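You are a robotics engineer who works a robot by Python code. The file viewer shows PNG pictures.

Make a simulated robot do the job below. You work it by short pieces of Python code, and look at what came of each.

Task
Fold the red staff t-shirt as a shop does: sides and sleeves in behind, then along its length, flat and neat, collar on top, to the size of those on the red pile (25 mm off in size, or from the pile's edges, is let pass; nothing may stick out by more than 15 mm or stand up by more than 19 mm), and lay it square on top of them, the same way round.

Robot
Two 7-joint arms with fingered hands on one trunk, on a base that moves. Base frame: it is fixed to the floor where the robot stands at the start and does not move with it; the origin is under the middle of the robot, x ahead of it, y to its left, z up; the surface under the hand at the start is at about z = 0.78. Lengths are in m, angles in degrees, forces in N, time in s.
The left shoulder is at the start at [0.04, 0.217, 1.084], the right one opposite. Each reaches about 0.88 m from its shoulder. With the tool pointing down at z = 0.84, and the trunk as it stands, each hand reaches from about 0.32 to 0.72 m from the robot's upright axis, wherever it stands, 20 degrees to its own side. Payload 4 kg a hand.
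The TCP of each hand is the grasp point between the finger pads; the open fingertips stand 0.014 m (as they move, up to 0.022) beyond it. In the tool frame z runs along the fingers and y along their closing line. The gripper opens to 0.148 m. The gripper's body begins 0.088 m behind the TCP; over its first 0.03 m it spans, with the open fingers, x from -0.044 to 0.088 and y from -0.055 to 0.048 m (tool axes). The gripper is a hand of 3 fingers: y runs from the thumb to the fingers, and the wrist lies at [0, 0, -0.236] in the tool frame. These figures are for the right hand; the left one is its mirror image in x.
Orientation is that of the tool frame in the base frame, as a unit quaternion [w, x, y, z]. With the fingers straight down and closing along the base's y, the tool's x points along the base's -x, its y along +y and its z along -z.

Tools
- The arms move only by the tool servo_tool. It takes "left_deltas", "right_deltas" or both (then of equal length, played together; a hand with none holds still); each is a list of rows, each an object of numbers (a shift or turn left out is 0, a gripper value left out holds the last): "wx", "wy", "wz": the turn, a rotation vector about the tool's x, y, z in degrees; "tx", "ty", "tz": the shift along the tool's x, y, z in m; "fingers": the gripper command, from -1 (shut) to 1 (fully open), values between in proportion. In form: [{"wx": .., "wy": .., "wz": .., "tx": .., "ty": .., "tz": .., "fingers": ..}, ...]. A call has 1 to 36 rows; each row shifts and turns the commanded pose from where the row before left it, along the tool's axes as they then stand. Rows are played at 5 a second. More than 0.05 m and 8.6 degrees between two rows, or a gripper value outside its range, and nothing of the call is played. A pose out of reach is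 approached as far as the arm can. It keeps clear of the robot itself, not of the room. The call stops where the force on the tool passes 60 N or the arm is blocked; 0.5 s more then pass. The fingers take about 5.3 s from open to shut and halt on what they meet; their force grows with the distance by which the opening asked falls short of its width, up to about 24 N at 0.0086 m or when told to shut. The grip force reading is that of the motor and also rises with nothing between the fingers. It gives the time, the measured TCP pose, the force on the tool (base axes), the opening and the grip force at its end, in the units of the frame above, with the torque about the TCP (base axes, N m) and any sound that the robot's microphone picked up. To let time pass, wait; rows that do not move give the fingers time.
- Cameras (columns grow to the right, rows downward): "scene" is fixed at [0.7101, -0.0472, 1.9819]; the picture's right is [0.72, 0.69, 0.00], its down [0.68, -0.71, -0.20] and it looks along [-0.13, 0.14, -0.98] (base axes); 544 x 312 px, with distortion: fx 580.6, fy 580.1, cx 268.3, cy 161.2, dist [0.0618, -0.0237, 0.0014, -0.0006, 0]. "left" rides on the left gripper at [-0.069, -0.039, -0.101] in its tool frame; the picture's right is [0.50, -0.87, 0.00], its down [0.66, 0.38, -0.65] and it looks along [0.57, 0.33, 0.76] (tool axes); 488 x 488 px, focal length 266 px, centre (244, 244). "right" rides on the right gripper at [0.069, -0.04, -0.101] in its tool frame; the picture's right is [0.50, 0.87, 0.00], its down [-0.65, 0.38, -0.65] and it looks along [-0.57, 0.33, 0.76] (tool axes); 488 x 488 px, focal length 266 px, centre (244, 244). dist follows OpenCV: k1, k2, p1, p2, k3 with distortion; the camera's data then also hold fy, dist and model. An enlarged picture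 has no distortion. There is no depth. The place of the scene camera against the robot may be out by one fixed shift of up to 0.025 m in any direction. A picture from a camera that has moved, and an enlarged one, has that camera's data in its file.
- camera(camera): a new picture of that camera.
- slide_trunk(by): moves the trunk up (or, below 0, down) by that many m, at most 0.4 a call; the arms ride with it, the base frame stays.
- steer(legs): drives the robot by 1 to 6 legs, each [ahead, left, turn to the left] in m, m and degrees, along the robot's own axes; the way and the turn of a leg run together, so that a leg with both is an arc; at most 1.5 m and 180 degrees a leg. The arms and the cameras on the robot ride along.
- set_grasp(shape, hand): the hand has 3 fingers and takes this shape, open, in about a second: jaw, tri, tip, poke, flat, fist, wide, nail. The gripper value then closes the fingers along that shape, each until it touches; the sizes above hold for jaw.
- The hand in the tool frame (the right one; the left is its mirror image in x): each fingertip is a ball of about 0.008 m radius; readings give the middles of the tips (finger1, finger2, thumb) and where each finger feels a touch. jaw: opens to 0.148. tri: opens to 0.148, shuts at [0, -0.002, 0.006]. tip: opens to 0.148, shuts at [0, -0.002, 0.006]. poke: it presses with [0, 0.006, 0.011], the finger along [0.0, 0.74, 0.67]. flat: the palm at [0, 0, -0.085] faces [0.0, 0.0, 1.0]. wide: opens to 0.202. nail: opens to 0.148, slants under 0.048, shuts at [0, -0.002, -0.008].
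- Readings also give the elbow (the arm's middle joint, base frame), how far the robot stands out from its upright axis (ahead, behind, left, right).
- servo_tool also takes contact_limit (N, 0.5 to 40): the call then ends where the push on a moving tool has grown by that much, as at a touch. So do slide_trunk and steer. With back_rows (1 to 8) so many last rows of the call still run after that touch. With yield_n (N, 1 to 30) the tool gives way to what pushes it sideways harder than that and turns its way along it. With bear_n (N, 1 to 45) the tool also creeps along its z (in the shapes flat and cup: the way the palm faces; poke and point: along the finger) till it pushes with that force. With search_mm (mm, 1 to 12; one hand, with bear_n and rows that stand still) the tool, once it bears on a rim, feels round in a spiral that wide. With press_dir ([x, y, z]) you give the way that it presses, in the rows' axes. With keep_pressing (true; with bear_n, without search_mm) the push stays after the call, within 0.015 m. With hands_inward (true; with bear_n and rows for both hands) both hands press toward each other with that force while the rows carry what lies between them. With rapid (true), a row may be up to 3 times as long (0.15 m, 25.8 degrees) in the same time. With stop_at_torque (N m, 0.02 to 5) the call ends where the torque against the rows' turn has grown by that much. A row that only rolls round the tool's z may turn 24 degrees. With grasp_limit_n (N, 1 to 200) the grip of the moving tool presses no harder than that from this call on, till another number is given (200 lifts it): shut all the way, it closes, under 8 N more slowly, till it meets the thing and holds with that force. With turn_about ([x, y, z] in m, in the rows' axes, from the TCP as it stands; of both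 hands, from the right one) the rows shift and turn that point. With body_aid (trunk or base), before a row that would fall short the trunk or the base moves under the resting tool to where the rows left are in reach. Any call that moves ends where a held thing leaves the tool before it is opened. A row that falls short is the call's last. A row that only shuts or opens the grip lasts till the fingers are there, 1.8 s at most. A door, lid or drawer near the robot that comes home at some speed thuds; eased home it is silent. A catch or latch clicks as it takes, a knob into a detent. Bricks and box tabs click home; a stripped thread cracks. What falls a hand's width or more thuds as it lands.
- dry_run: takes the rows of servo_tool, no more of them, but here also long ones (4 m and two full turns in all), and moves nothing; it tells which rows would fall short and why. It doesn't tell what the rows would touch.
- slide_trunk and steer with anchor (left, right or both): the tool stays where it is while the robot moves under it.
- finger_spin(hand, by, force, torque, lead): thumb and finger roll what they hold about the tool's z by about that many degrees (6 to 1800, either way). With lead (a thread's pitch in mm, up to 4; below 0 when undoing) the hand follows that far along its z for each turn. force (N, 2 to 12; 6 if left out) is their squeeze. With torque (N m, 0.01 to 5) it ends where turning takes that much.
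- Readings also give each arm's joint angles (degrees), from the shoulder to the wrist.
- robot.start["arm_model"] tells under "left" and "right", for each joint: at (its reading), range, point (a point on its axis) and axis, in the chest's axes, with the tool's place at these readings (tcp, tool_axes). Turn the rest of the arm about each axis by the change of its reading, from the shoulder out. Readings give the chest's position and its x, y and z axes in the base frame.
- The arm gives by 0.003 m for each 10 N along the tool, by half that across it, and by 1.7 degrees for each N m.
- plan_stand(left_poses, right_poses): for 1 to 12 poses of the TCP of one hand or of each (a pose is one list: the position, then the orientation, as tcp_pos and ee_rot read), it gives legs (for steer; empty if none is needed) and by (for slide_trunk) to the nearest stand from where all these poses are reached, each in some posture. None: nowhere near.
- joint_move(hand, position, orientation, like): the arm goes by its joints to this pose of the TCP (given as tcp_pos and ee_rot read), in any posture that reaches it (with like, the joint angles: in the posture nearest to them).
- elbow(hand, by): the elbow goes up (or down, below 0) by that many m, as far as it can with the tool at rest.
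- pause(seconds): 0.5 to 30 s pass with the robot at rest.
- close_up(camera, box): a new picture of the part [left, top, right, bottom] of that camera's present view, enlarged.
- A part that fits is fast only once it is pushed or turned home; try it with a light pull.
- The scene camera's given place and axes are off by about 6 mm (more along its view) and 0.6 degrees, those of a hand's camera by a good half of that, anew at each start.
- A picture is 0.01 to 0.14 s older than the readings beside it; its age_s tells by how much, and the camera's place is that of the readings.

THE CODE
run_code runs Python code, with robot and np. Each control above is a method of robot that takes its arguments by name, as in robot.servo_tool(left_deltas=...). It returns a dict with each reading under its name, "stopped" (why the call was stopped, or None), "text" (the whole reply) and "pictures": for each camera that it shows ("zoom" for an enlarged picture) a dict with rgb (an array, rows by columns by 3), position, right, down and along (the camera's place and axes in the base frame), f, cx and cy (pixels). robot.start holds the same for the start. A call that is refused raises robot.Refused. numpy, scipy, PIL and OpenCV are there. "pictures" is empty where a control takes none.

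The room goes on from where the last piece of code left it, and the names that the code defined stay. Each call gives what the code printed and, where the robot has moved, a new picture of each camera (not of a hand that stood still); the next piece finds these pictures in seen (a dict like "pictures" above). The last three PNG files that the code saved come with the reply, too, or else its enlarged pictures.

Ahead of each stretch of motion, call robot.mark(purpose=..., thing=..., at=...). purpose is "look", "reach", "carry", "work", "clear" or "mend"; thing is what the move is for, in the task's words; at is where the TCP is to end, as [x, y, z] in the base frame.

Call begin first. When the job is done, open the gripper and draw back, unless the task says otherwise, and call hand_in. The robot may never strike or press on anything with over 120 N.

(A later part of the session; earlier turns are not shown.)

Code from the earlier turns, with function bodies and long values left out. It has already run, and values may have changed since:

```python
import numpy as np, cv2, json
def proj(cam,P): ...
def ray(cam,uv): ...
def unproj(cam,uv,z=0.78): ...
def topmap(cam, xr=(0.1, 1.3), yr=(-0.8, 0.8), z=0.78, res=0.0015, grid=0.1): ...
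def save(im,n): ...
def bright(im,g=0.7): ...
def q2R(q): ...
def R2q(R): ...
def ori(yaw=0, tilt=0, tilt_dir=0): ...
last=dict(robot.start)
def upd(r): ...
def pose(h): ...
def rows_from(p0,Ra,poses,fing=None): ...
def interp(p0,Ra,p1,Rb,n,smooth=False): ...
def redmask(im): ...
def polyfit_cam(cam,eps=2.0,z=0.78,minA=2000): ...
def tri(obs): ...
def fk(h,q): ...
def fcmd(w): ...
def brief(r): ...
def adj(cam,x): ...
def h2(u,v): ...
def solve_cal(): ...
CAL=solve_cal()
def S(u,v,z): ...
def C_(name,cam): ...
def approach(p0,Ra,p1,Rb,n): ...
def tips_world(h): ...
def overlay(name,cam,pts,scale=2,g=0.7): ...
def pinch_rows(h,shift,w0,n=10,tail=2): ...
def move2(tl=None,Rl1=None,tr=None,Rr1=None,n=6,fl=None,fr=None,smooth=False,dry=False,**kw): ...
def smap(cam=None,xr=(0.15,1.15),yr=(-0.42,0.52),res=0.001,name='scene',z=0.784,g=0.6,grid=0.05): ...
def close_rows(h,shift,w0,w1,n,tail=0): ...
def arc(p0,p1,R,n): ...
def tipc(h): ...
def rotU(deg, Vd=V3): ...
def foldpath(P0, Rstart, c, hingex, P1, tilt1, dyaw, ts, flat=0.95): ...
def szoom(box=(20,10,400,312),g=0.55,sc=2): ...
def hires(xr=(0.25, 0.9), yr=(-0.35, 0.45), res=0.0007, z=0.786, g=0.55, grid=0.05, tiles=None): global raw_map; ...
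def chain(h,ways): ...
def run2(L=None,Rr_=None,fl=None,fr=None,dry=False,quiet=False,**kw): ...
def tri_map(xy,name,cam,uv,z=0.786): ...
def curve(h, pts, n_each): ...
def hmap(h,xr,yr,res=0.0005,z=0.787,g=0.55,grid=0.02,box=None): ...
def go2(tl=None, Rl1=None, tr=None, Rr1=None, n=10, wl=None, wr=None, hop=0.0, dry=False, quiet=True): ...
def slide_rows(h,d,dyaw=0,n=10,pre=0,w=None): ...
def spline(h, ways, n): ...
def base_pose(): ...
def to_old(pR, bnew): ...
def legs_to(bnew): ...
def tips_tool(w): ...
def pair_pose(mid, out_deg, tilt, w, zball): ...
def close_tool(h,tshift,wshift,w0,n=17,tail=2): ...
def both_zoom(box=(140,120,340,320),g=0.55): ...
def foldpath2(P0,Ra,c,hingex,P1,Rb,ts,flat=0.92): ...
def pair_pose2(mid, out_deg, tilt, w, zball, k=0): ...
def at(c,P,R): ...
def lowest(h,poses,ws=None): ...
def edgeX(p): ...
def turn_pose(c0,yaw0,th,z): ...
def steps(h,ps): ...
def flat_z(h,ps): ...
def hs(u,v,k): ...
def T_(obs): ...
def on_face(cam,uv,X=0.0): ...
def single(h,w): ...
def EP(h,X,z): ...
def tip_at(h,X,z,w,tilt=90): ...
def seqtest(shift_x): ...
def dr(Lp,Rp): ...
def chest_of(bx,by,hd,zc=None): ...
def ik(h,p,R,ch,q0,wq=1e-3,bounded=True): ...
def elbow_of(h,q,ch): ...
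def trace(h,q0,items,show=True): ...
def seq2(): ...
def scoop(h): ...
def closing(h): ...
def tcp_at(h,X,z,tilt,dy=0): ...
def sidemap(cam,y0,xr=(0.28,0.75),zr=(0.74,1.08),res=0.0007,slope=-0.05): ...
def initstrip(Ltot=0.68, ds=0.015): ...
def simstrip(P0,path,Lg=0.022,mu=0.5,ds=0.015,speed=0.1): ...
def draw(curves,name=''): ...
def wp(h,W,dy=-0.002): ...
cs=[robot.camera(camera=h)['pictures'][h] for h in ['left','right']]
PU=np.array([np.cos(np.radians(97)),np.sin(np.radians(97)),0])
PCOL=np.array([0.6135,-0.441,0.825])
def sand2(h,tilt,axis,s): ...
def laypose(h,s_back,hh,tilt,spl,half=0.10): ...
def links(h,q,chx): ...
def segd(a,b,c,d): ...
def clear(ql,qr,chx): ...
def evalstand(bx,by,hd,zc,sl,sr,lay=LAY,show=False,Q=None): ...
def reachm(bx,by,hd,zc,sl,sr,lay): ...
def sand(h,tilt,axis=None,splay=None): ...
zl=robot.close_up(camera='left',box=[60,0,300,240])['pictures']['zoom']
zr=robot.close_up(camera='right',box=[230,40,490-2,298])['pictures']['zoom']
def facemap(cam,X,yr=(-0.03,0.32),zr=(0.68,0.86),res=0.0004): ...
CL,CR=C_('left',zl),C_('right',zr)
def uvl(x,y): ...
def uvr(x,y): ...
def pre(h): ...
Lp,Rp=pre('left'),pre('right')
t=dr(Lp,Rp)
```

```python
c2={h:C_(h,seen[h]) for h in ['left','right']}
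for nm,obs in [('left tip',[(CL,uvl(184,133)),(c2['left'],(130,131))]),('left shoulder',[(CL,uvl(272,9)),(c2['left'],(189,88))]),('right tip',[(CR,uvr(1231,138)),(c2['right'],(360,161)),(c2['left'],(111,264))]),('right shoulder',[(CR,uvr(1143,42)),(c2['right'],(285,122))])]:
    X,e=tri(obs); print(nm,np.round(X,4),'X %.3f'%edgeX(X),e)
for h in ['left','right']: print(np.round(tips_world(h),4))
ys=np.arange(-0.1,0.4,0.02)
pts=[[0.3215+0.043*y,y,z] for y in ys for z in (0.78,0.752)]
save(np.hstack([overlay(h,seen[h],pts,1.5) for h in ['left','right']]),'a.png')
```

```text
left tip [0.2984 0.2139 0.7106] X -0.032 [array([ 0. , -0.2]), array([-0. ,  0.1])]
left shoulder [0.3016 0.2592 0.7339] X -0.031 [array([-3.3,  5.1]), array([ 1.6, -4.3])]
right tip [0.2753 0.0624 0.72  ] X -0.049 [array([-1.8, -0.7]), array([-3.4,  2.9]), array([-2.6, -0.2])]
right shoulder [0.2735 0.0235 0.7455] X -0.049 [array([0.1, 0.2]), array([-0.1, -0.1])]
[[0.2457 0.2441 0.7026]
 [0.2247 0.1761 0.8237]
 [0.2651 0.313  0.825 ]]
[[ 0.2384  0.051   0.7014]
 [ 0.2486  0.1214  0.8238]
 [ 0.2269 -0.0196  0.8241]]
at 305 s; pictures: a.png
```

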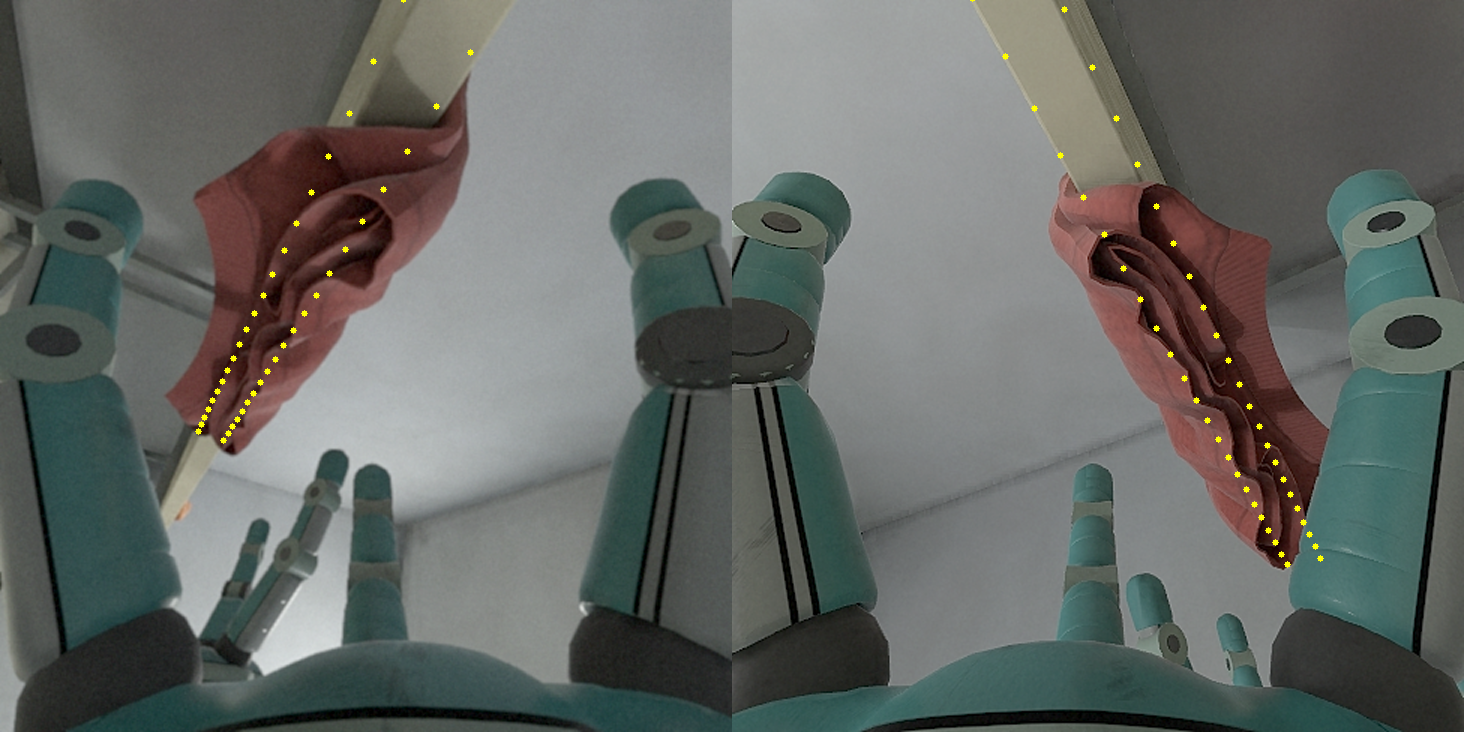

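```python
def seg(h,K):
    ps=[];ws=[];prev=K[0]
    for k in K[1:]:
        for i in range(1,k[3]+1):
            a=i/k[3]; X,z,w=[prev[j]+(k[j]-prev[j])*a for j in range(3)]; ps.append(tip_at(h,X,z,w)); ws.append(w)
        prev=k
    return ps,[fcmd(w) for w in ws]
K=[(-0.085,0.702,0.148,0),(-0.018,0.703,0.148,6),(-0.008,0.715,0.146,2),(-0.009,0.736,0.135,3),(-0.0135,0.750,0.125,2),(-0.016,0.773,0.105,4)]
(Lp,fl),(Rp,fr)=seg('left',K),seg('right',K)
print(steps('left',Lp)); t=dr(Lp,Rp); print(t)
if t.startswith('every row'):
    r=run2(Lp,Rp,fl,fr)
    for h in ['left','right']: print(np.round(tips_world(h),4))
    save(both_zoom((0,0,488,488)),'a.png'); save(hires((0.18,0.68),(-0.1,0.4),0.0007),'b.png')
```

```text
(np.float64(0.0112), np.float64(0.3))
every row is in reach
left [0.3081, 0.2444, 0.8338] yaw -196.3 z [ 0.96 -0.28 -0.  ] F [-4.6, 0.0, -1.9] w 0.0978 gf 0.0 q [62.1, 34.6, -101.6, 109.6, -13.2, -85.4, 12.7]
    tips [[-0.0451, 0.0263, 0.0059], [0.0464, 0.0271, 0.0056], [0.0003, -0.0576, 0.0062]] []
right [0.2999, 0.0477, 0.8335] yaw -8.4 z [ 0.99 -0.15 -0.  ] F [-2.1, -0.7, -0.6] w 0.1081 gf 1.8 q [74.2, 21.7, -118.3, 105.2, 17.5, -118.8, 37.4]
    tips [[0.0532, 0.0311, 0.006], [-0.0526, 0.0305, 0.0065], [-0.0001, -0.0614, 0.0059]] []
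t 308.6 stopped None base [-0.3115, 0.2013, -5.0]
[[0.3136 0.2421 0.7816]
 [0.3004 0.1983 0.8609]
 [0.3281 0.2906 0.8624]]
[[ 0.3058  0.0469  0.7719]
 [ 0.3141  0.099   0.8636]
 [ 0.298  -0.0056  0.8645]]
at 309 s; pictures: scene, right, left, a.png, b.png
```

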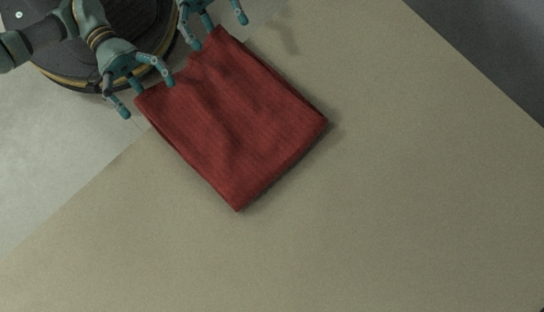

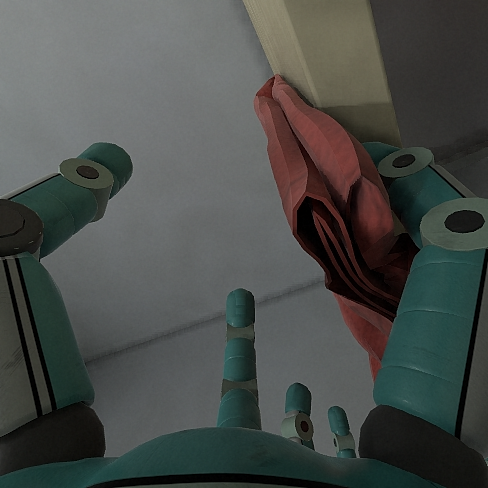

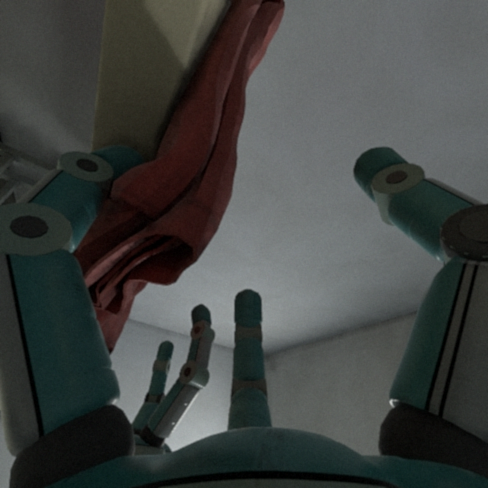

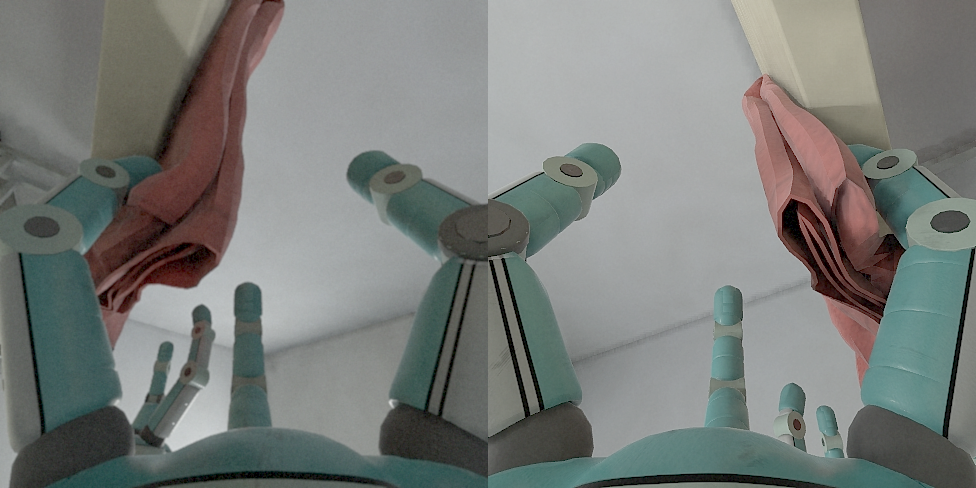

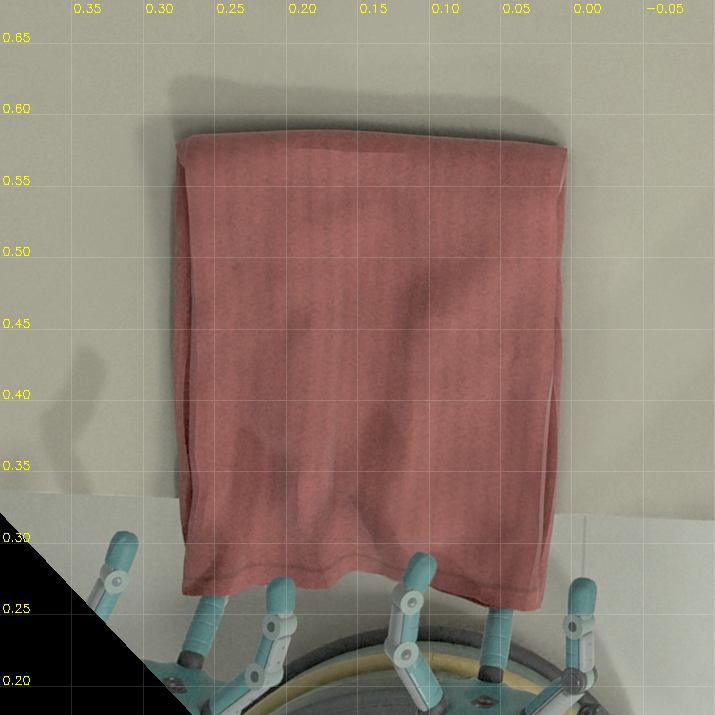

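```python
K=[(-0.016,0.775,0.103,0),(-0.016,0.777,0.012,20)]
(Lp,fl),(Rp,fr)=seg('left',K),seg('right',K)
Lp+=[Lp[-1]]*3; Rp+=[Rp[-1]]*3; fl+=[-1]*3; fr+=[-1]*3
r=run2(Lp,Rp,fl,fr,grasp_limit_n=15)
for h in ['left','right']: print(np.round(tips_world(h),4))
save(both_zoom((100,60,400,360)),'a.png'); save(hires((0.18,0.68),(-0.1,0.4),0.0007),'b.png')
```

```text
left [0.3073, 0.2442, 0.7904] yaw -196.3 z [ 0.96 -0.28 -0.  ] F [-5.1, -0.3, 0.0] w 0.0179 gf 15.2 q [58.1, 32.8, -102.6, 103.3, -18.9, -83.6, 15.7]
    tips [[-0.0115, 0.0057, 0.0037], [0.0097, 0.0038, 0.0031], [0.0001, -0.0115, 0.0042]] []
right [0.2993, 0.0482, 0.791] yaw -8.2 z [ 0.99 -0.15 -0.  ] F [-2.1, -0.1, 0.9] w 0.0191 gf 15.2 q [70.4, 19.7, -120.5, 99.1, 14.0, -116.8, 40.9]
    tips [[0.0107, 0.0045, 0.0031], [-0.0106, 0.0039, 0.0031], [0.0002, -0.0128, 0.0022]] []
t 314.8 stopped None base [-0.3115, 0.2013, -5.0]
[[0.3111 0.244  0.7776]
 [0.308  0.2355 0.7969]
 [0.3141 0.2525 0.7963]]
[[0.3021 0.0464 0.7795]
 [0.3037 0.0563 0.7983]
 [0.2999 0.0368 0.7972]]
at 315 s; pictures: scene, right, left, a.png, b.png
```

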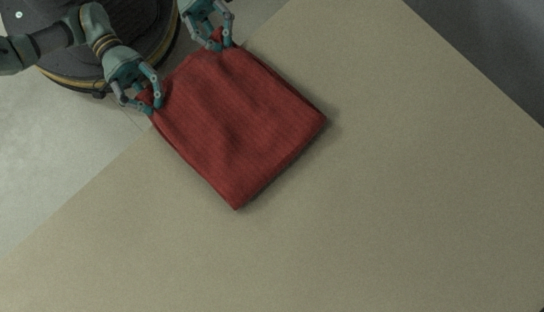

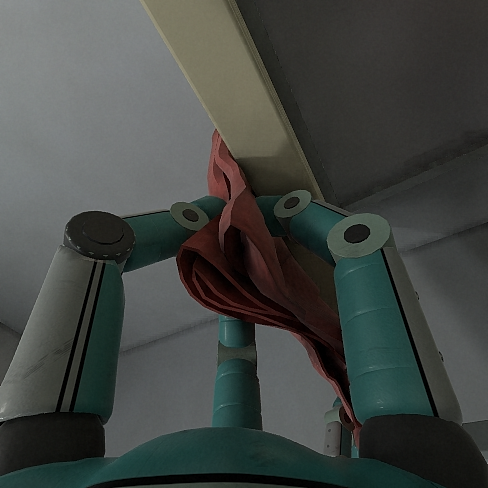

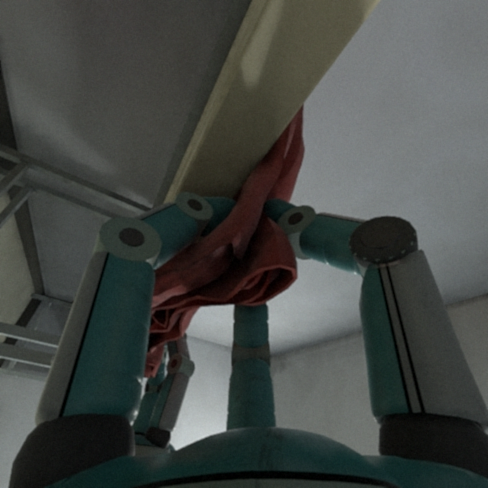

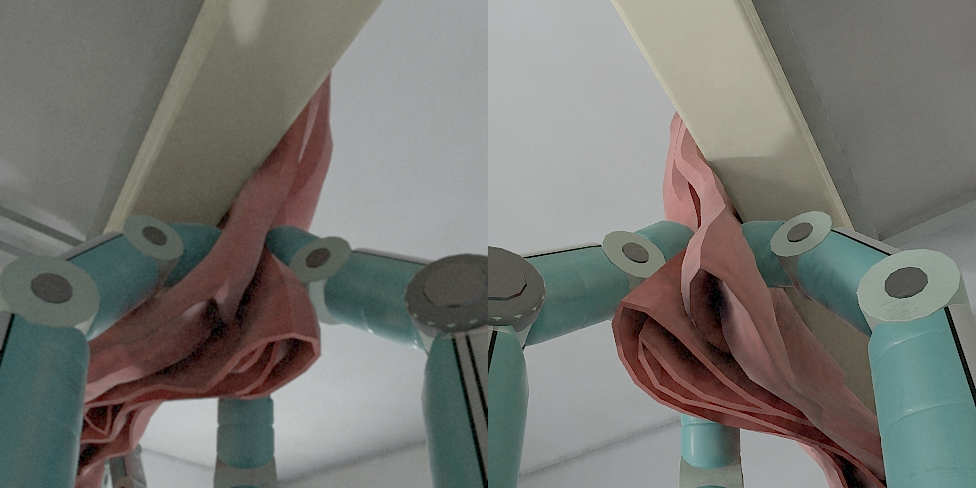

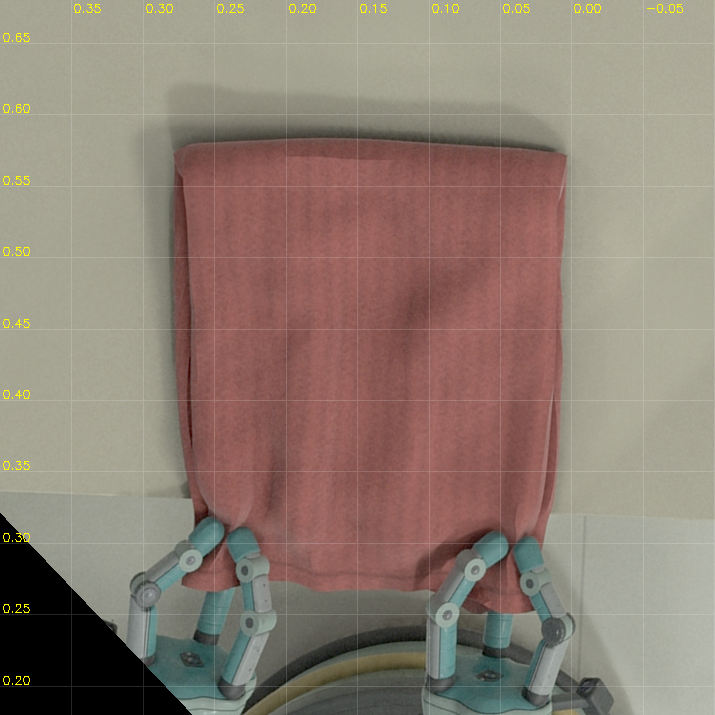

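```python
cl=C_('left',robot.camera(camera='left')['pictures']['left'])
def virt(cam,fwd,f=350,W=800,H=600):
    fwd=np.array(fwd,float); fwd/=np.linalg.norm(fwd); rt=np.cross(fwd,[0,0,1]); rt/=np.linalg.norm(rt); dn=np.cross(fwd,rt)
    u,v=np.meshgrid(np.arange(W)-W/2,np.arange(H)-H/2); P=np.asarray(cam['position'])+fwd+u[...,None]*rt/f+v[...,None]*dn/f
    uv=proj(cam,P).astype(np.float32); im=cv2.remap(cam['rgb'],uv[...,0],uv[...,1],cv2.INTER_CUBIC)
    return dict(rgb=im,position=cam['position'],right=rt,down=dn,along=fwd,f=f,cx=W/2,cy=H/2)
v1=virt(c2['left'],[0.3,-1,-0.15],500); v2=virt(cl,[0.3,-1,-0.15],500)
save(np.hstack([bright(v1['rgb'],0.5),bright(v2['rgb'],0.5)]),'a.png')
v3=virt(C_('left',cs[0]),[-0.2,-1,-0.3],500); 
st=robot.start['pictures']; print(st.keys())
save(np.hstack([bright(st[h]['rgb'],0.55) for h in ['left','right']]),'b.png')
save(bright(virt(CL,[0.2,-1,-0.4],600)['rgb'],0.5),'c.png')
```

```text
dict_keys(['scene', 'right', 'left'])
at 315 s; pictures: a.png, b.png, c.png
```

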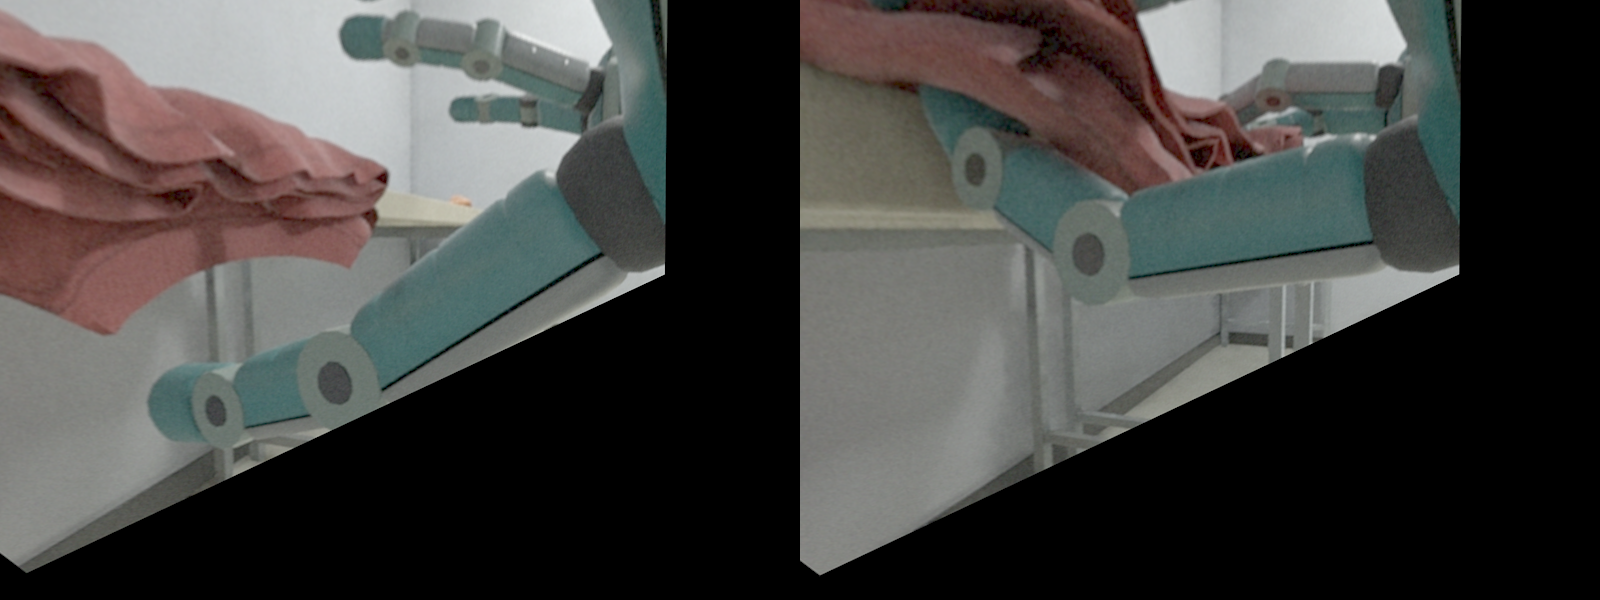

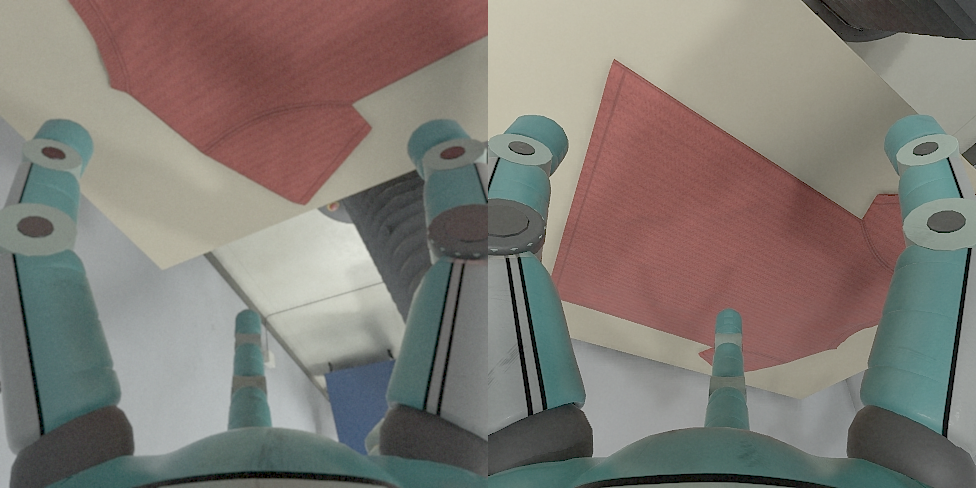

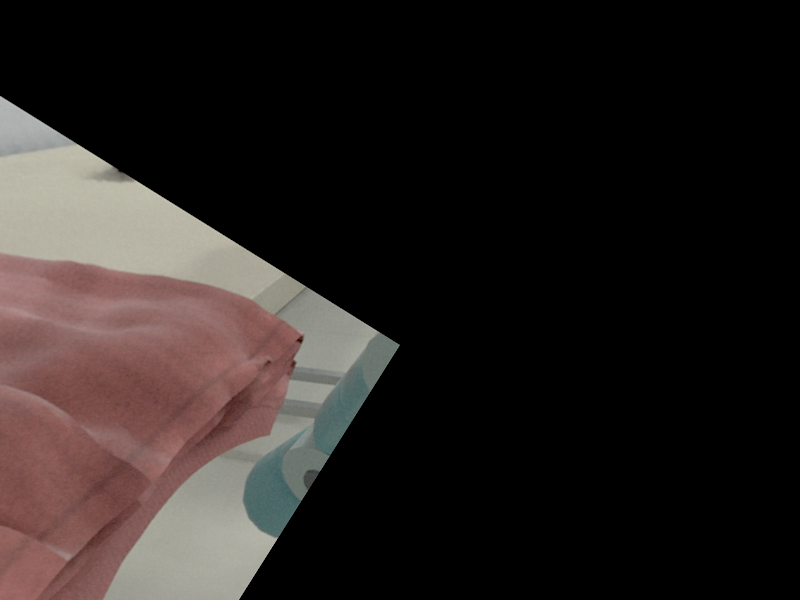

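```python
W=[(-0.016,0.83,84),(0.025,0.935,58),(0.075,1.035,30)]
Lp=spline('left',[tcp_at('left',X,z,t,0.002) for X,z,t in W],22); Rp=spline('right',[tcp_at('right',X,z,t,-0.001) for X,z,t in W],22)
print(steps('left',Lp),steps('right',Rp),Lp[-1][0],Rp[-1][0]); t=dr(Lp,Rp); print(t)
if t.startswith('every row'):
    robot.mark(purpose='carry',thing='folded red t-shirt',at=[float(Rp[-1][0][0]),float(Rp[-1][0][1]),1.16])
    r=run2(Lp,Rp)
    if not r['stopped']:
        r=upd(robot.slide_trunk(by=0.125)); brief(r); print(last['chest position'])
    save(szoom((60,0,380,260)),'a.png')
```

```text
(np.float64(0.0145), np.float64(3.4)) (np.float64(0.0145), np.float64(3.4)) [0.40171795 0.24154281 1.0392015 ] [0.39382748 0.04285914 1.03930641]
every row is in reach
left [0.4006, 0.2409, 1.0395] yaw -215.4 z [ 0.48 -0.26 -0.84] F [-1.5, -0.7, -1.4] w 0.0154 gf 15.2 q [107.5, 23.1, -93.1, 68.9, 113.7, -81.1, -50.4]
    tips [[-0.0116, 0.0076, 0.0048], [0.0089, 0.0051, 0.0037], [-0.0007, -0.0115, 0.003]] []
right [0.3934, 0.0439, 1.0389] yaw 21.8 z [ 0.49 -0.13 -0.86] F [-0.8, -0.6, -0.8] w 0.0163 gf 14.9 q [109.8, 11.2, -98.3, 59.3, 111.3, -95.1, -43.6]
    tips [[0.0097, 0.0058, 0.0041], [-0.0098, 0.0027, 0.0029], [-0.0001, -0.012, 0.002]] []
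t 320.6 stopped None base [-0.3115, 0.2013, -5.0]
left [0.4007, 0.241, 1.1621] yaw -215.3 z [ 0.48 -0.26 -0.84] F [-1.7, -0.2, -1.4] w 0.0154 gf 15.0 q [108.6, 23.1, -95.0, 69.0, 114.8, -80.0, -50.8]
    tips [[-0.0116, 0.0076, 0.0048], [0.0089, 0.0051, 0.0037], [-0.0007, -0.0115, 0.003]] []
right [0.3935, 0.0436, 1.1619] yaw 21.8 z [ 0.49 -0.13 -0.86] F [-0.9, -0.6, -1.1] w 0.0163 gf 14.9 q [110.5, 11.2, -99.4, 59.4, 112.2, -94.4, -43.8]
    tips [[0.0097, 0.0058, 0.0041], [-0.0098, 0.0027, 0.0029], [-0.0001, -0.012, 0.002]] []
t 322.9 stopped None base [-0.3115, 0.2013, -5.0]
[-0.3044, 0.2007, 1.2066]
at 323 s; pictures: scene, right, left, a.png
```

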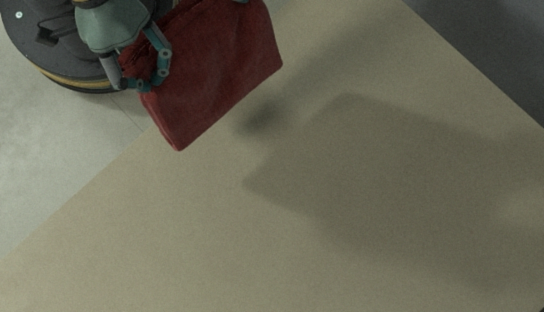

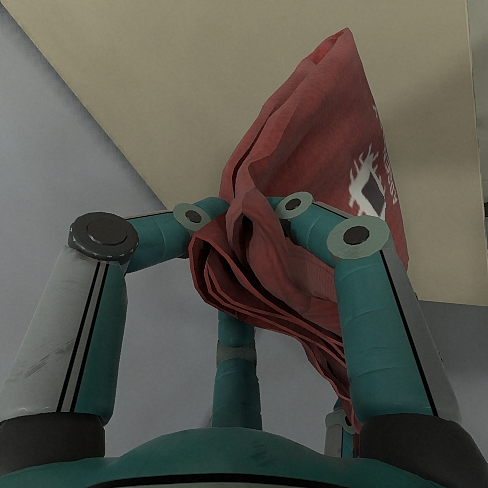

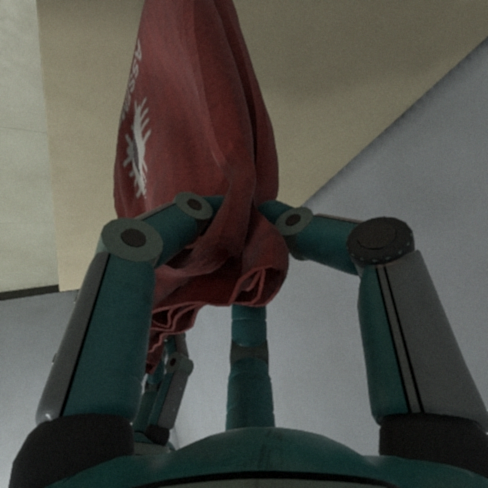

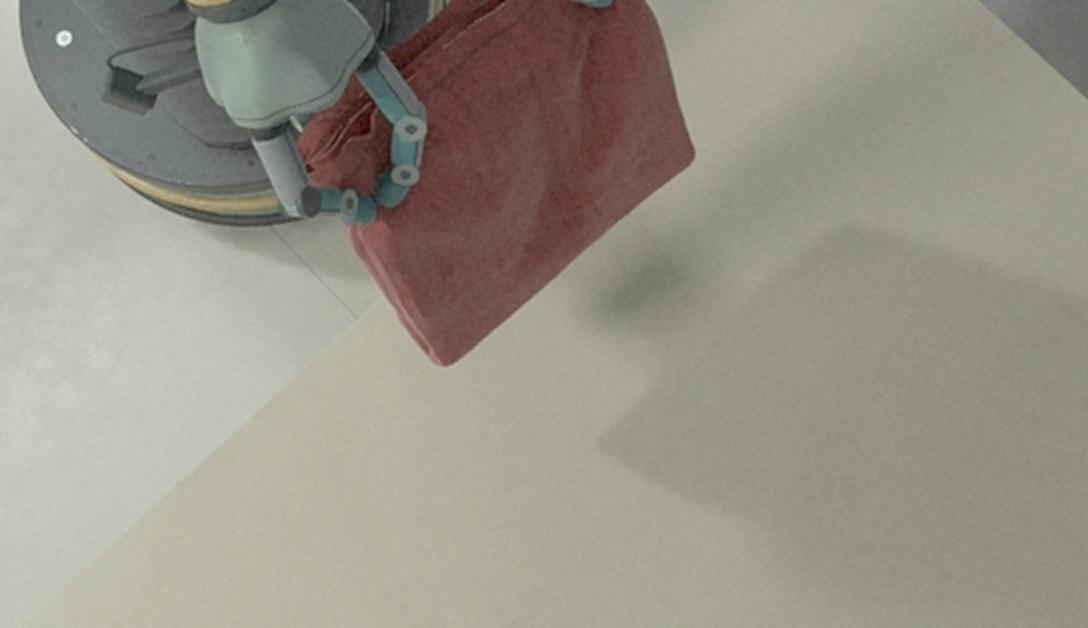

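```python
sc=C_('scene',seen['scene']); cr=C_('right',seen['right'])
X,e=tri([(sc,(179,150)),(cr,(348,27))]); print('right bottom corner',np.round(X,4),e)
print('left bottom',unproj(sc,[(283,66)],X[2]))
for h in ['left','right']: print(np.round(tips_world(h).mean(0),4))
LAY=[(0.35,0.335,5),(0.35,0.27,0),(0.28,0.215,-6),(0.19,0.135,-15),(0.085,0.035,-26),(0.03,0.035,-14),(-0.01,0.08,-5)]
for sl,sr in [(-14,-6),(-20,-14)]:
  for hd in [15,22,30]:
    print('A',sl,sr,hd,[(by,evalstand(0.045,by,hd,1.207,sl,sr,LAY[:4])) for by in [-0.70,-0.75,-0.80]])
  for hd in [22,30]:
    print('B',sl,sr,hd,[(by,evalstand(0.045,by,hd,1.207,sl,sr,LAY[3:])) for by in [-0.52,-0.58,-0.64]])
```

```text
right bottom corner [0.4162 0.0112 0.8482] [array([-0.2,  0.2]), array([0.1, 0.5])]
left bottom [[0.44481135 0.27926025 0.84822181]]
[0.4015 0.2402 1.1582]
[0.3954 0.0422 1.1597]
A -14 -6 15 [(-0.7, (1.39, [-0.023, -0.013, 0.008, -0.01], 11)), (-0.75, (2.64, [-0.04, -0.011, -0.01, 0.002], 11)), (-0.8, (4.57, [-0.052, -0.032, -0.022, 0.013], 11))]
A -14 -6 22 [(-0.7, (3.97, [0.019, 0.024, 0.03, 0.029], 34)), (-0.75, (1.27, [0.014, 0.016, 0.029, 0.003], 11)), (-0.8, (2.84, [-0.002, 0.016, 0.015, 0.014], 11))]
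A -14 -6 30 [(-0.7, (6.92, [0.046, 0.052, 0.048, 0.056], 54)), (-0.75, (4.21, [0.047, 0.05, 0.049, 0.044], 37)), (-0.8, (1.68, [0.043, 0.041, 0.046, 0.014], 11))]
B -14 -6 22 [(-0.52, (0.0, [0.043, 0.054, 0.058, 0.062], 47)), (-0.58, (0.02, [0.049, 0.02, 0.015, 0.038], 12)), (-0.64, (2.32, [0.048, 0.024, 0.026, 0.023], 11))]
B -14 -6 30 [(-0.52, (2.75, [0.083, 0.073, 0.077, 0.079], 61)), (-0.58, (0.0, [0.064, 0.065, 0.068, 0.072], 46)), (-0.64, (0.35, [0.066, 0.025, 0.027, 0.03], 11))]
A -20 -14 15 [(-0.7, (0.73, [0.008, 0.011, 0.03, 0.03], 37)), (-0.75, (0.73, [0.006, 0.018, 0.03, 0.001], 11)), (-0.8, (2.71, [0.005, 0.019, 0.019, 0.011], 11))]
A -20 -14 22 [(-0.7, (3.32, [0.04, 0.041, 0.044, 0.05], 54)), (-0.75, (0.5, [0.028, 0.032, 0.046, 0.039], 36)), (-0.8, (0.99, [0.027, 0.037, 0.044, 0.012], 11))]
A -20 -14 30 [(-0.7, (6.25, [0.059, 0.063, 0.055, 0.065], 67)), (-0.75, (3.44, [0.059, 0.059, 0.059, 0.061], 55)), (-0.8, (0.78, [0.052, 0.05, 0.059, 0.048], 36))]
B -20 -14 22 [(-0.52, (0.0, [0.053, 0.066, 0.071, 0.074], 61)), (-0.58, (0.0, [0.058, 0.058, 0.062, 0.066], 45)), (-0.64, (0.55, [0.06, 0.022, 0.026, 0.024], 11))]
B -20 -14 30 [(-0.52, (2.42, [0.084, 0.078, 0.082, 0.085], 73)), (-0.58, (0.0, [0.069, 0.074, 0.078, 0.081], 60)), (-0.64, (0.0, [0.072, 0.063, 0.067, 0.072], 41))]
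at 323 s; pictures: none, as the robot has not moved
```

```python
now=both_zoom((100,60,400,360))
bef=cv2.resize(bright(cl['rgb'][60:360,100:400],0.55),(488,488),interpolation=cv2.INTER_CUBIC)
save(np.hstack([bef,now]),'a.png')
z1=robot.close_up(camera='right',box=[270,0,430,160])['pictures']['zoom']; z2=robot.close_up(camera='scene',box=[130,50,310,170])['pictures']['zoom']
save(bright(z1['rgb'],0.55),'b.png'); save(cv2.resize(bright(z2['rgb'],0.55),None,fx=2,fy=2,interpolation=cv2.INTER_CUBIC),'c.png')
print(CAL, cr['position'])
print(overlay.__name__, proj(sc,tips_world('right')))
```

```text
{'right': array([ 0.00155296,  0.00023609,  0.00136644, -0.03765027,  0.18217552,
        0.00827535]), 'left': array([-0.00066586,  0.00111583, -0.00054386, -0.084493  , -0.09827295,
        0.13183848]), 'scene': array([ 0.00123025,  0.00267705,  0.01755413, -0.01386463,  0.09679604,
        0.03428627])} [ 0.30279957 -0.0096985   1.23447338]
overlay [[148.64093875  75.9973695 ]
 [158.3317426   77.93544748]
 [147.98130097  84.37804777]]
at 324 s; pictures: a.png, b.png, c.png
```

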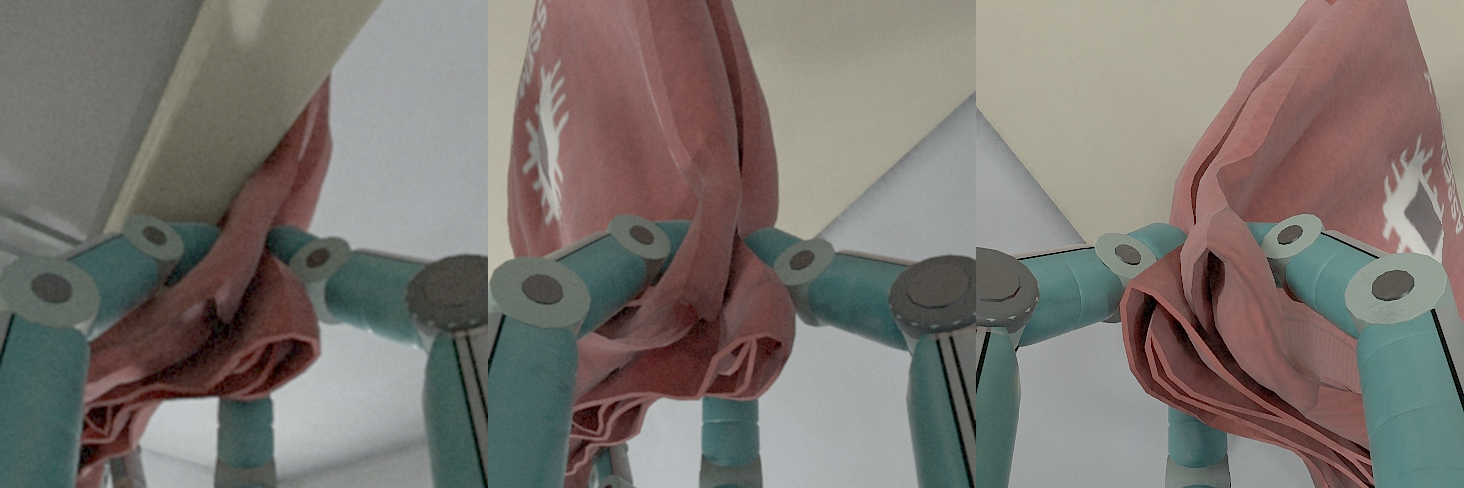

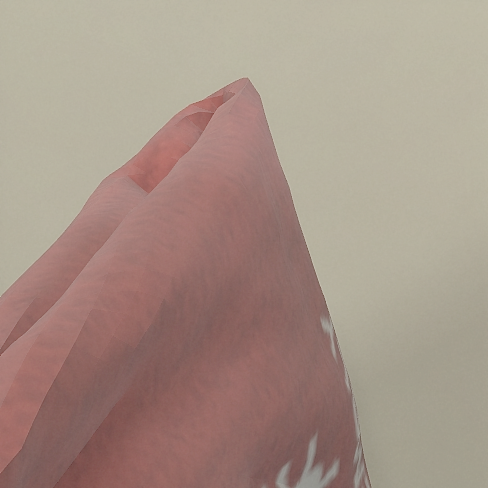

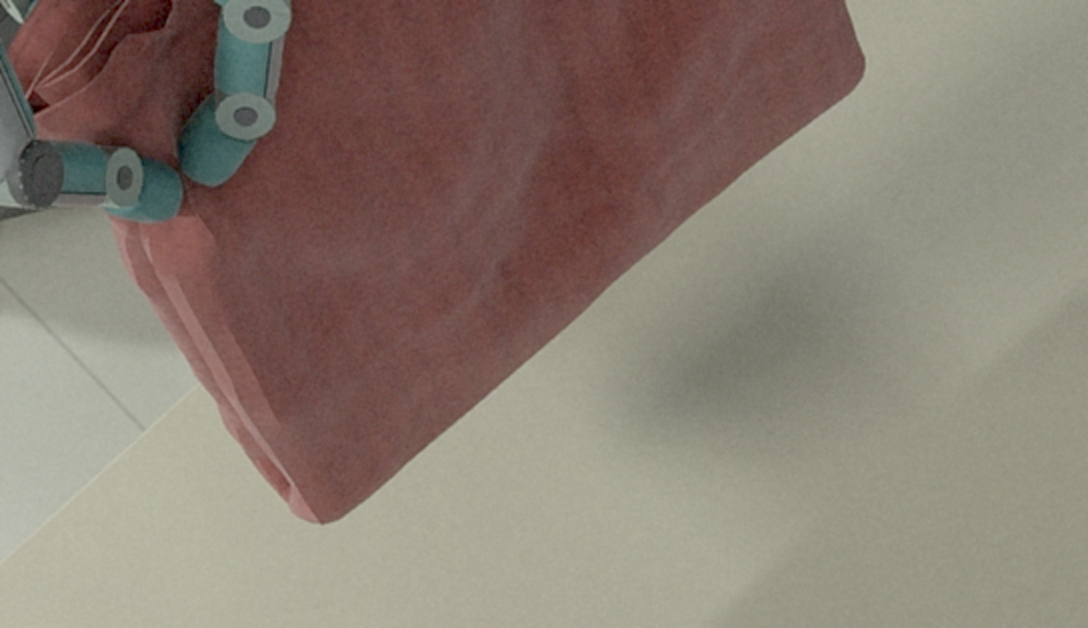

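```python
legs=legs_to(np.array([0.038,-0.755,np.radians(22)])); print(legs)
robot.mark(purpose='carry',thing='folded red t-shirt to the red pile',at=[0.74,-0.58,1.16])
r=upd(robot.steer(legs=legs)); brief(r); print(r['text'][:300])
```

```text
[[0.20621365926445268, -1.0067445964274633, 27.0]]
left [0.6487, -0.3944, 1.1634] yaw -189.1 z [ 0.54 -0.03 -0.84] F [-1.1, -1.4, -1.2] w 0.0152 gf 15.6 q [108.7, 23.1, -95.0, 69.0, 114.9, -80.1, -50.9]
    tips [[-0.0124, 0.0053, 0.0048], [0.0077, 0.0055, 0.0035], [-0.0007, -0.0115, 0.003]] []
right [0.73, -0.5744, 1.1632] yaw 47.9 z [ 0.5   0.1  -0.86] F [-0.9, -1.1, -0.7] w 0.0163 gf 14.7 q [110.6, 11.1, -99.4, 59.2, 112.2, -94.5, -43.9]
    tips [[0.0081, 0.0069, 0.0038], [-0.0098, 0.0027, 0.0029], [-0.0001, -0.012, 0.002]] []
t 333.9 stopped stopped in leg 1: the robot was blocked (the scanner: something stands in the base's way); the commanded pose is now the measured one base [0.0258, -0.7442, 21.2]
t: 333.9
left_tcp_pos: [0.6487, -0.3944, 1.1634]
left_ee_rot: [-0.011, 0.955, -0.086, 0.284]
left_wrist_force: [-1.1, -1.4, -1.2]
left_torque: [0.18, -0.22, 0.02]
left_grip_width: 0.0152
left_grasp_force: 15.6
left_shape: jaw
left_fingertips: [[-0.0124, 0.0053, 0.0048], [0.0077, 0.0055, 0.0035], [-0
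at 334 s; pictures: scene, right, left
```

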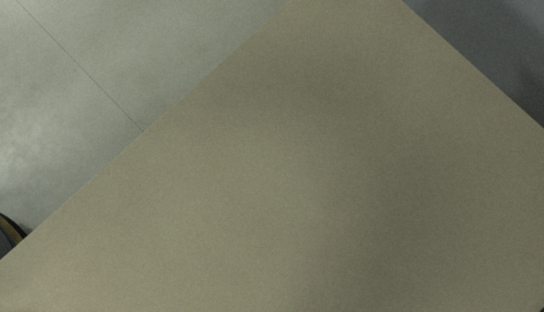

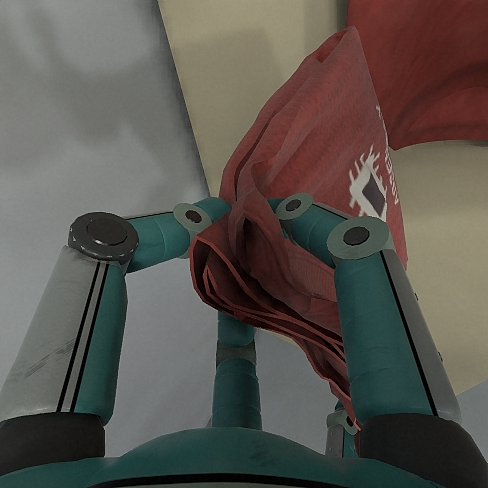

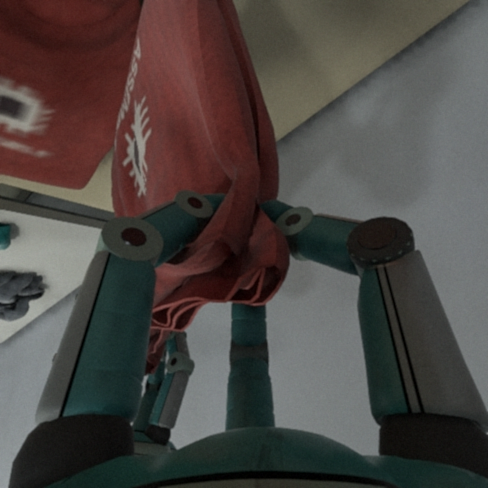

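```python
print(r['text'][300:1500])
P1={h:C_(h,robot.camera(camera=h)['pictures'][h]) for h in ['left','right']}
save(np.hstack([bright(topmap(P1[h],(0.42,0.88),(-0.88,-0.36),0.825,0.0007,0.05),0.6) for h in ['left','right']]),'a.png')
```

```text
.0007, -0.0115, 0.003]]
left_joint angles: [108.7, 23.1, -95.0, 69.0, 114.9, -80.1, -50.9]
left_elbow: [0.253, -0.302, 1.317]
right_tcp_pos: [0.73, -0.5744, 1.1632]
right_ee_rot: [0.257, -0.424, 0.866, -0.067]
right_wrist_force: [-0.9, -1.1, -0.7]
right_torque: [0.27, -0.12, 0.12]
right_grip_width: 0.0163
right_grasp_force: 14.7
right_shape: jaw
right_fingertips: [[0.0081, 0.0069, 0.0038], [-0.0098, 0.0027, 0.0029], [-0.0001, -0.012, 0.002]]
right_joint angles: [110.6, 11.1, -99.4, 59.2, 112.2, -94.5, -43.9]
right_elbow: [0.478, -0.848, 1.331]
trunk travel left (down, up): [-0.378, 0.128]
robot x, y, heading: [0.0258, -0.7442, 21.2]
stands out: [0.74, 0.28, 0.4, 0.33]
chest position: [0.0344, -0.7423, 1.2065]
chest axes: [[0.9326, 0.3609, -0.0058], [-0.3609, 0.9326, -0.0004], [0.0053, 0.0025, 1.0]]
stops so far: 1
stopped in leg 1: the robot was blocked (the scanner: something stands in the base's way); the commanded pose is now the measured one
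at 334 s; pictures: a.png
```

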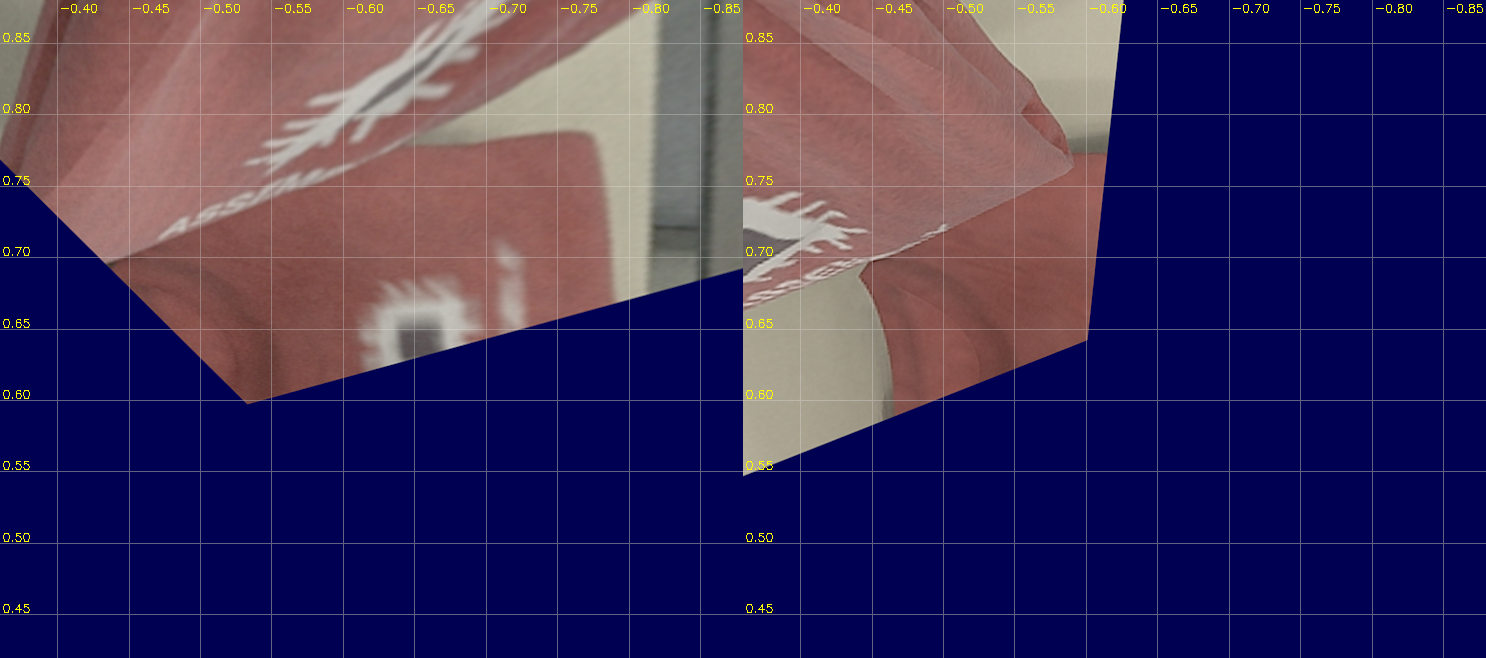

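```python
def pairpose(c,axis,tilt,spl,half=0.0985):
    v=np.array([np.sin(np.radians(axis)),-np.cos(np.radians(axis)),0]); out={}
    for h,sg in [('left',-1),('right',1)]:
        R=sand2(h,tilt,axis,spl[0 if h=='left' else 1]); out[h]=(np.array(c,float)+sg*half*v-R.apply([0,0,0.004]),R)
    return out
def pairpath(K,n):
    # K: rows of (x,y,z,axis,tilt,splay left,splay right)
    from scipy.interpolate import PchipInterpolator
    K=np.array(K,float); d=np.linalg.norm(np.diff(K[:,:3],axis=0),axis=1)+0.002*np.abs(np.diff(K[:,3]))+0.001*np.abs(np.diff(K[:,4]))+1e-4
    f=PchipInterpolator(np.r_[0,np.cumsum(d)]/d.sum(),K); L=[];R_=[]
    for i in range(1,n+1):
        t=i/n; t=min(1,0.5*t+0.5*(3*t*t-2*t**3)); k=f(t); o=pairpose(k[:3],k[3],k[4],k[5:7]); L.append(o['left']); R_.append(o['right'])
    return L,R_
def pairnow():
    pl=pose('left'); pr=pose('right'); a=pl[0]+pl[1].apply([0,0,0.004]); b=pr[0]+pr[1].apply([0,0,0.004])
    return (a+b)/2, np.degrees(np.arctan2(b[1]-a[1],b[0]-a[0]))+90, np.linalg.norm(a-b)
c0,ax0,d0=pairnow(); print(c0,ax0,d0)
def pl_(sb,hh): return list(PCOL-PU*sb+[0,0,hh])
K=[list(c0)+[ax0,30,-14,-6],[0.665,-0.64,1.16,60,14,-17,-10],pl_(0.35,0.33)+[97,4,-20,-14],pl_(0.35,0.275)+[97,0,-20,-14],pl_(0.28,0.22)+[97,-6,-20,-14],pl_(0.21,0.155)+[97,-13,-20,-14]]
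Lp,Rp=pairpath(K,30)
a=dict(left_deltas=rows_from(*pose('left'),Lp),right_deltas=rows_from(*pose('right'),Rp))
print(robot.dry_run(**a)['text'])
chx=chest_of(*last['robot x, y, heading'])
ql=trace('left',last['left_joint angles'],[(p,chx) for p in Lp[2::3]]); qr=trace('right',last['right_joint angles'],[(p,chx) for p in Rp[2::3]])
print([round(float(clear(a_,b_,chx)),3) for a_,b_ in zip(ql,qr)])
```

```text
[ 0.69144206 -0.48425194  1.15990512] 24.324244246759207 0.19696627621902532
left hand would fall short: row 17, 18 (row 17: the arm would meet the robot's body; short by 0.006 m and 1.0 degrees; another posture of the arm reaches the last pose; with body_aid the robot looks for a place from which the rows are in reach)
left fingertips at the last pose, as now bent (base frame): [[0.542, -0.674, 0.981], [0.548, -0.655, 0.982], [0.531, -0.657, 0.976]]
right fingertips at the last pose, as now bent (base frame): [[0.737, -0.649, 0.982], [0.729, -0.632, 0.978], [0.746, -0.63, 0.982]]
   [ 0.632 -0.43   1.163] [111.  19. -99.  70. 118. -82. -38.] e0.00 [ 0.26 -0.32  1.33]
   [ 0.611 -0.48   1.164] [ 115.   15. -103.   75.  122.  -84.  -20.] e0.00 [ 0.27 -0.35  1.36]
   [ 0.59  -0.544  1.164] [ 120.    9. -107.   78.  128.  -84.   -1.] e0.00 [ 0.27 -0.39  1.38]
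   [ 0.572 -0.621  1.164] [ 124.   -1. -110.   77.  134.  -83.   19.] e0.00 [ 0.28 -0.45  1.41]
   [ 0.559 -0.727  1.163] [ 129.  -17. -113.   67.  144.  -85.   42.] e0.00 [ 0.28 -0.56  1.42]
   [ 0.557 -0.798  1.16 ] [ 116.  -23.  -90.   60.  129. -107.   71.] e1.00 [ 0.32 -0.58  1.35]
   [ 0.557 -0.8    1.098] [109. -22. -93.  65. 122. -99.  74.] e0.00 [ 0.33 -0.57  1.31]
   [ 0.549 -0.738  1.054] [102.  -8. -93.  82. 112. -92.  77.] e0.00 [ 0.34 -0.48  1.28]
   [ 0.544 -0.692  1.014] [ 96.   1. -94.  92. 104. -86.  76.] e0.00 [ 0.33 -0.42  1.25]
   [ 0.54  -0.661  0.984] [ 91.   8. -93.  96.  98. -82.  73.] e0.00 [ 0.32 -0.38  1.22]
   [ 0.734 -0.599  1.164] [108.  13. -96.  55. 115. -96. -57.] e0.00 [ 0.48 -0.86  1.32]
   [ 0.739 -0.631  1.164] [ 108.   17.  -94.   53.  120. -100.  -70.] e0.00 [ 0.49 -0.88  1.32]
   [ 0.745 -0.666  1.164] [ 107.   19.  -91.   50.  124. -106.  -84.] e0.00 [ 0.49 -0.89  1.31]
   [ 0.752 -0.704  1.164] [ 106.   21.  -88.   47.  126. -111. -101.] e0.00 [ 0.49 -0.91  1.31]
   [ 0.756 -0.748  1.163] [ 105.   27.  -84.   50.  126. -115. -120.] e0.00 [ 0.49 -0.94  1.3 ]
   [ 0.753 -0.776  1.16 ] [ 104.   31.  -82.   54.  126. -118. -132.] e0.00 [ 0.49 -0.97  1.29]
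   [ 0.753 -0.775  1.098] [  99.   31.  -85.   60.  119. -114. -131.] e0.00 [ 0.5  -0.97  1.26]
   [ 0.745 -0.714  1.054] [  96.   22.  -88.   56.  115. -112. -127.] e0.00 [ 0.5  -0.91  1.25]
   [ 0.74  -0.668  1.014] [  92.   13.  -90.   47.  110. -110. -128.] e0.00 [ 0.5  -0.85  1.23]
   [ 0.736 -0.637  0.984] [  90.    4.  -92.   35.  107. -108. -131.] e0.00 [ 0.48 -0.79  1.21]
[0.1, 0.099, 0.098, 0.096, 0.048, 0.022, 0.021, 0.034, 0.036, 0.029]
at 334 s; pictures: scene
```

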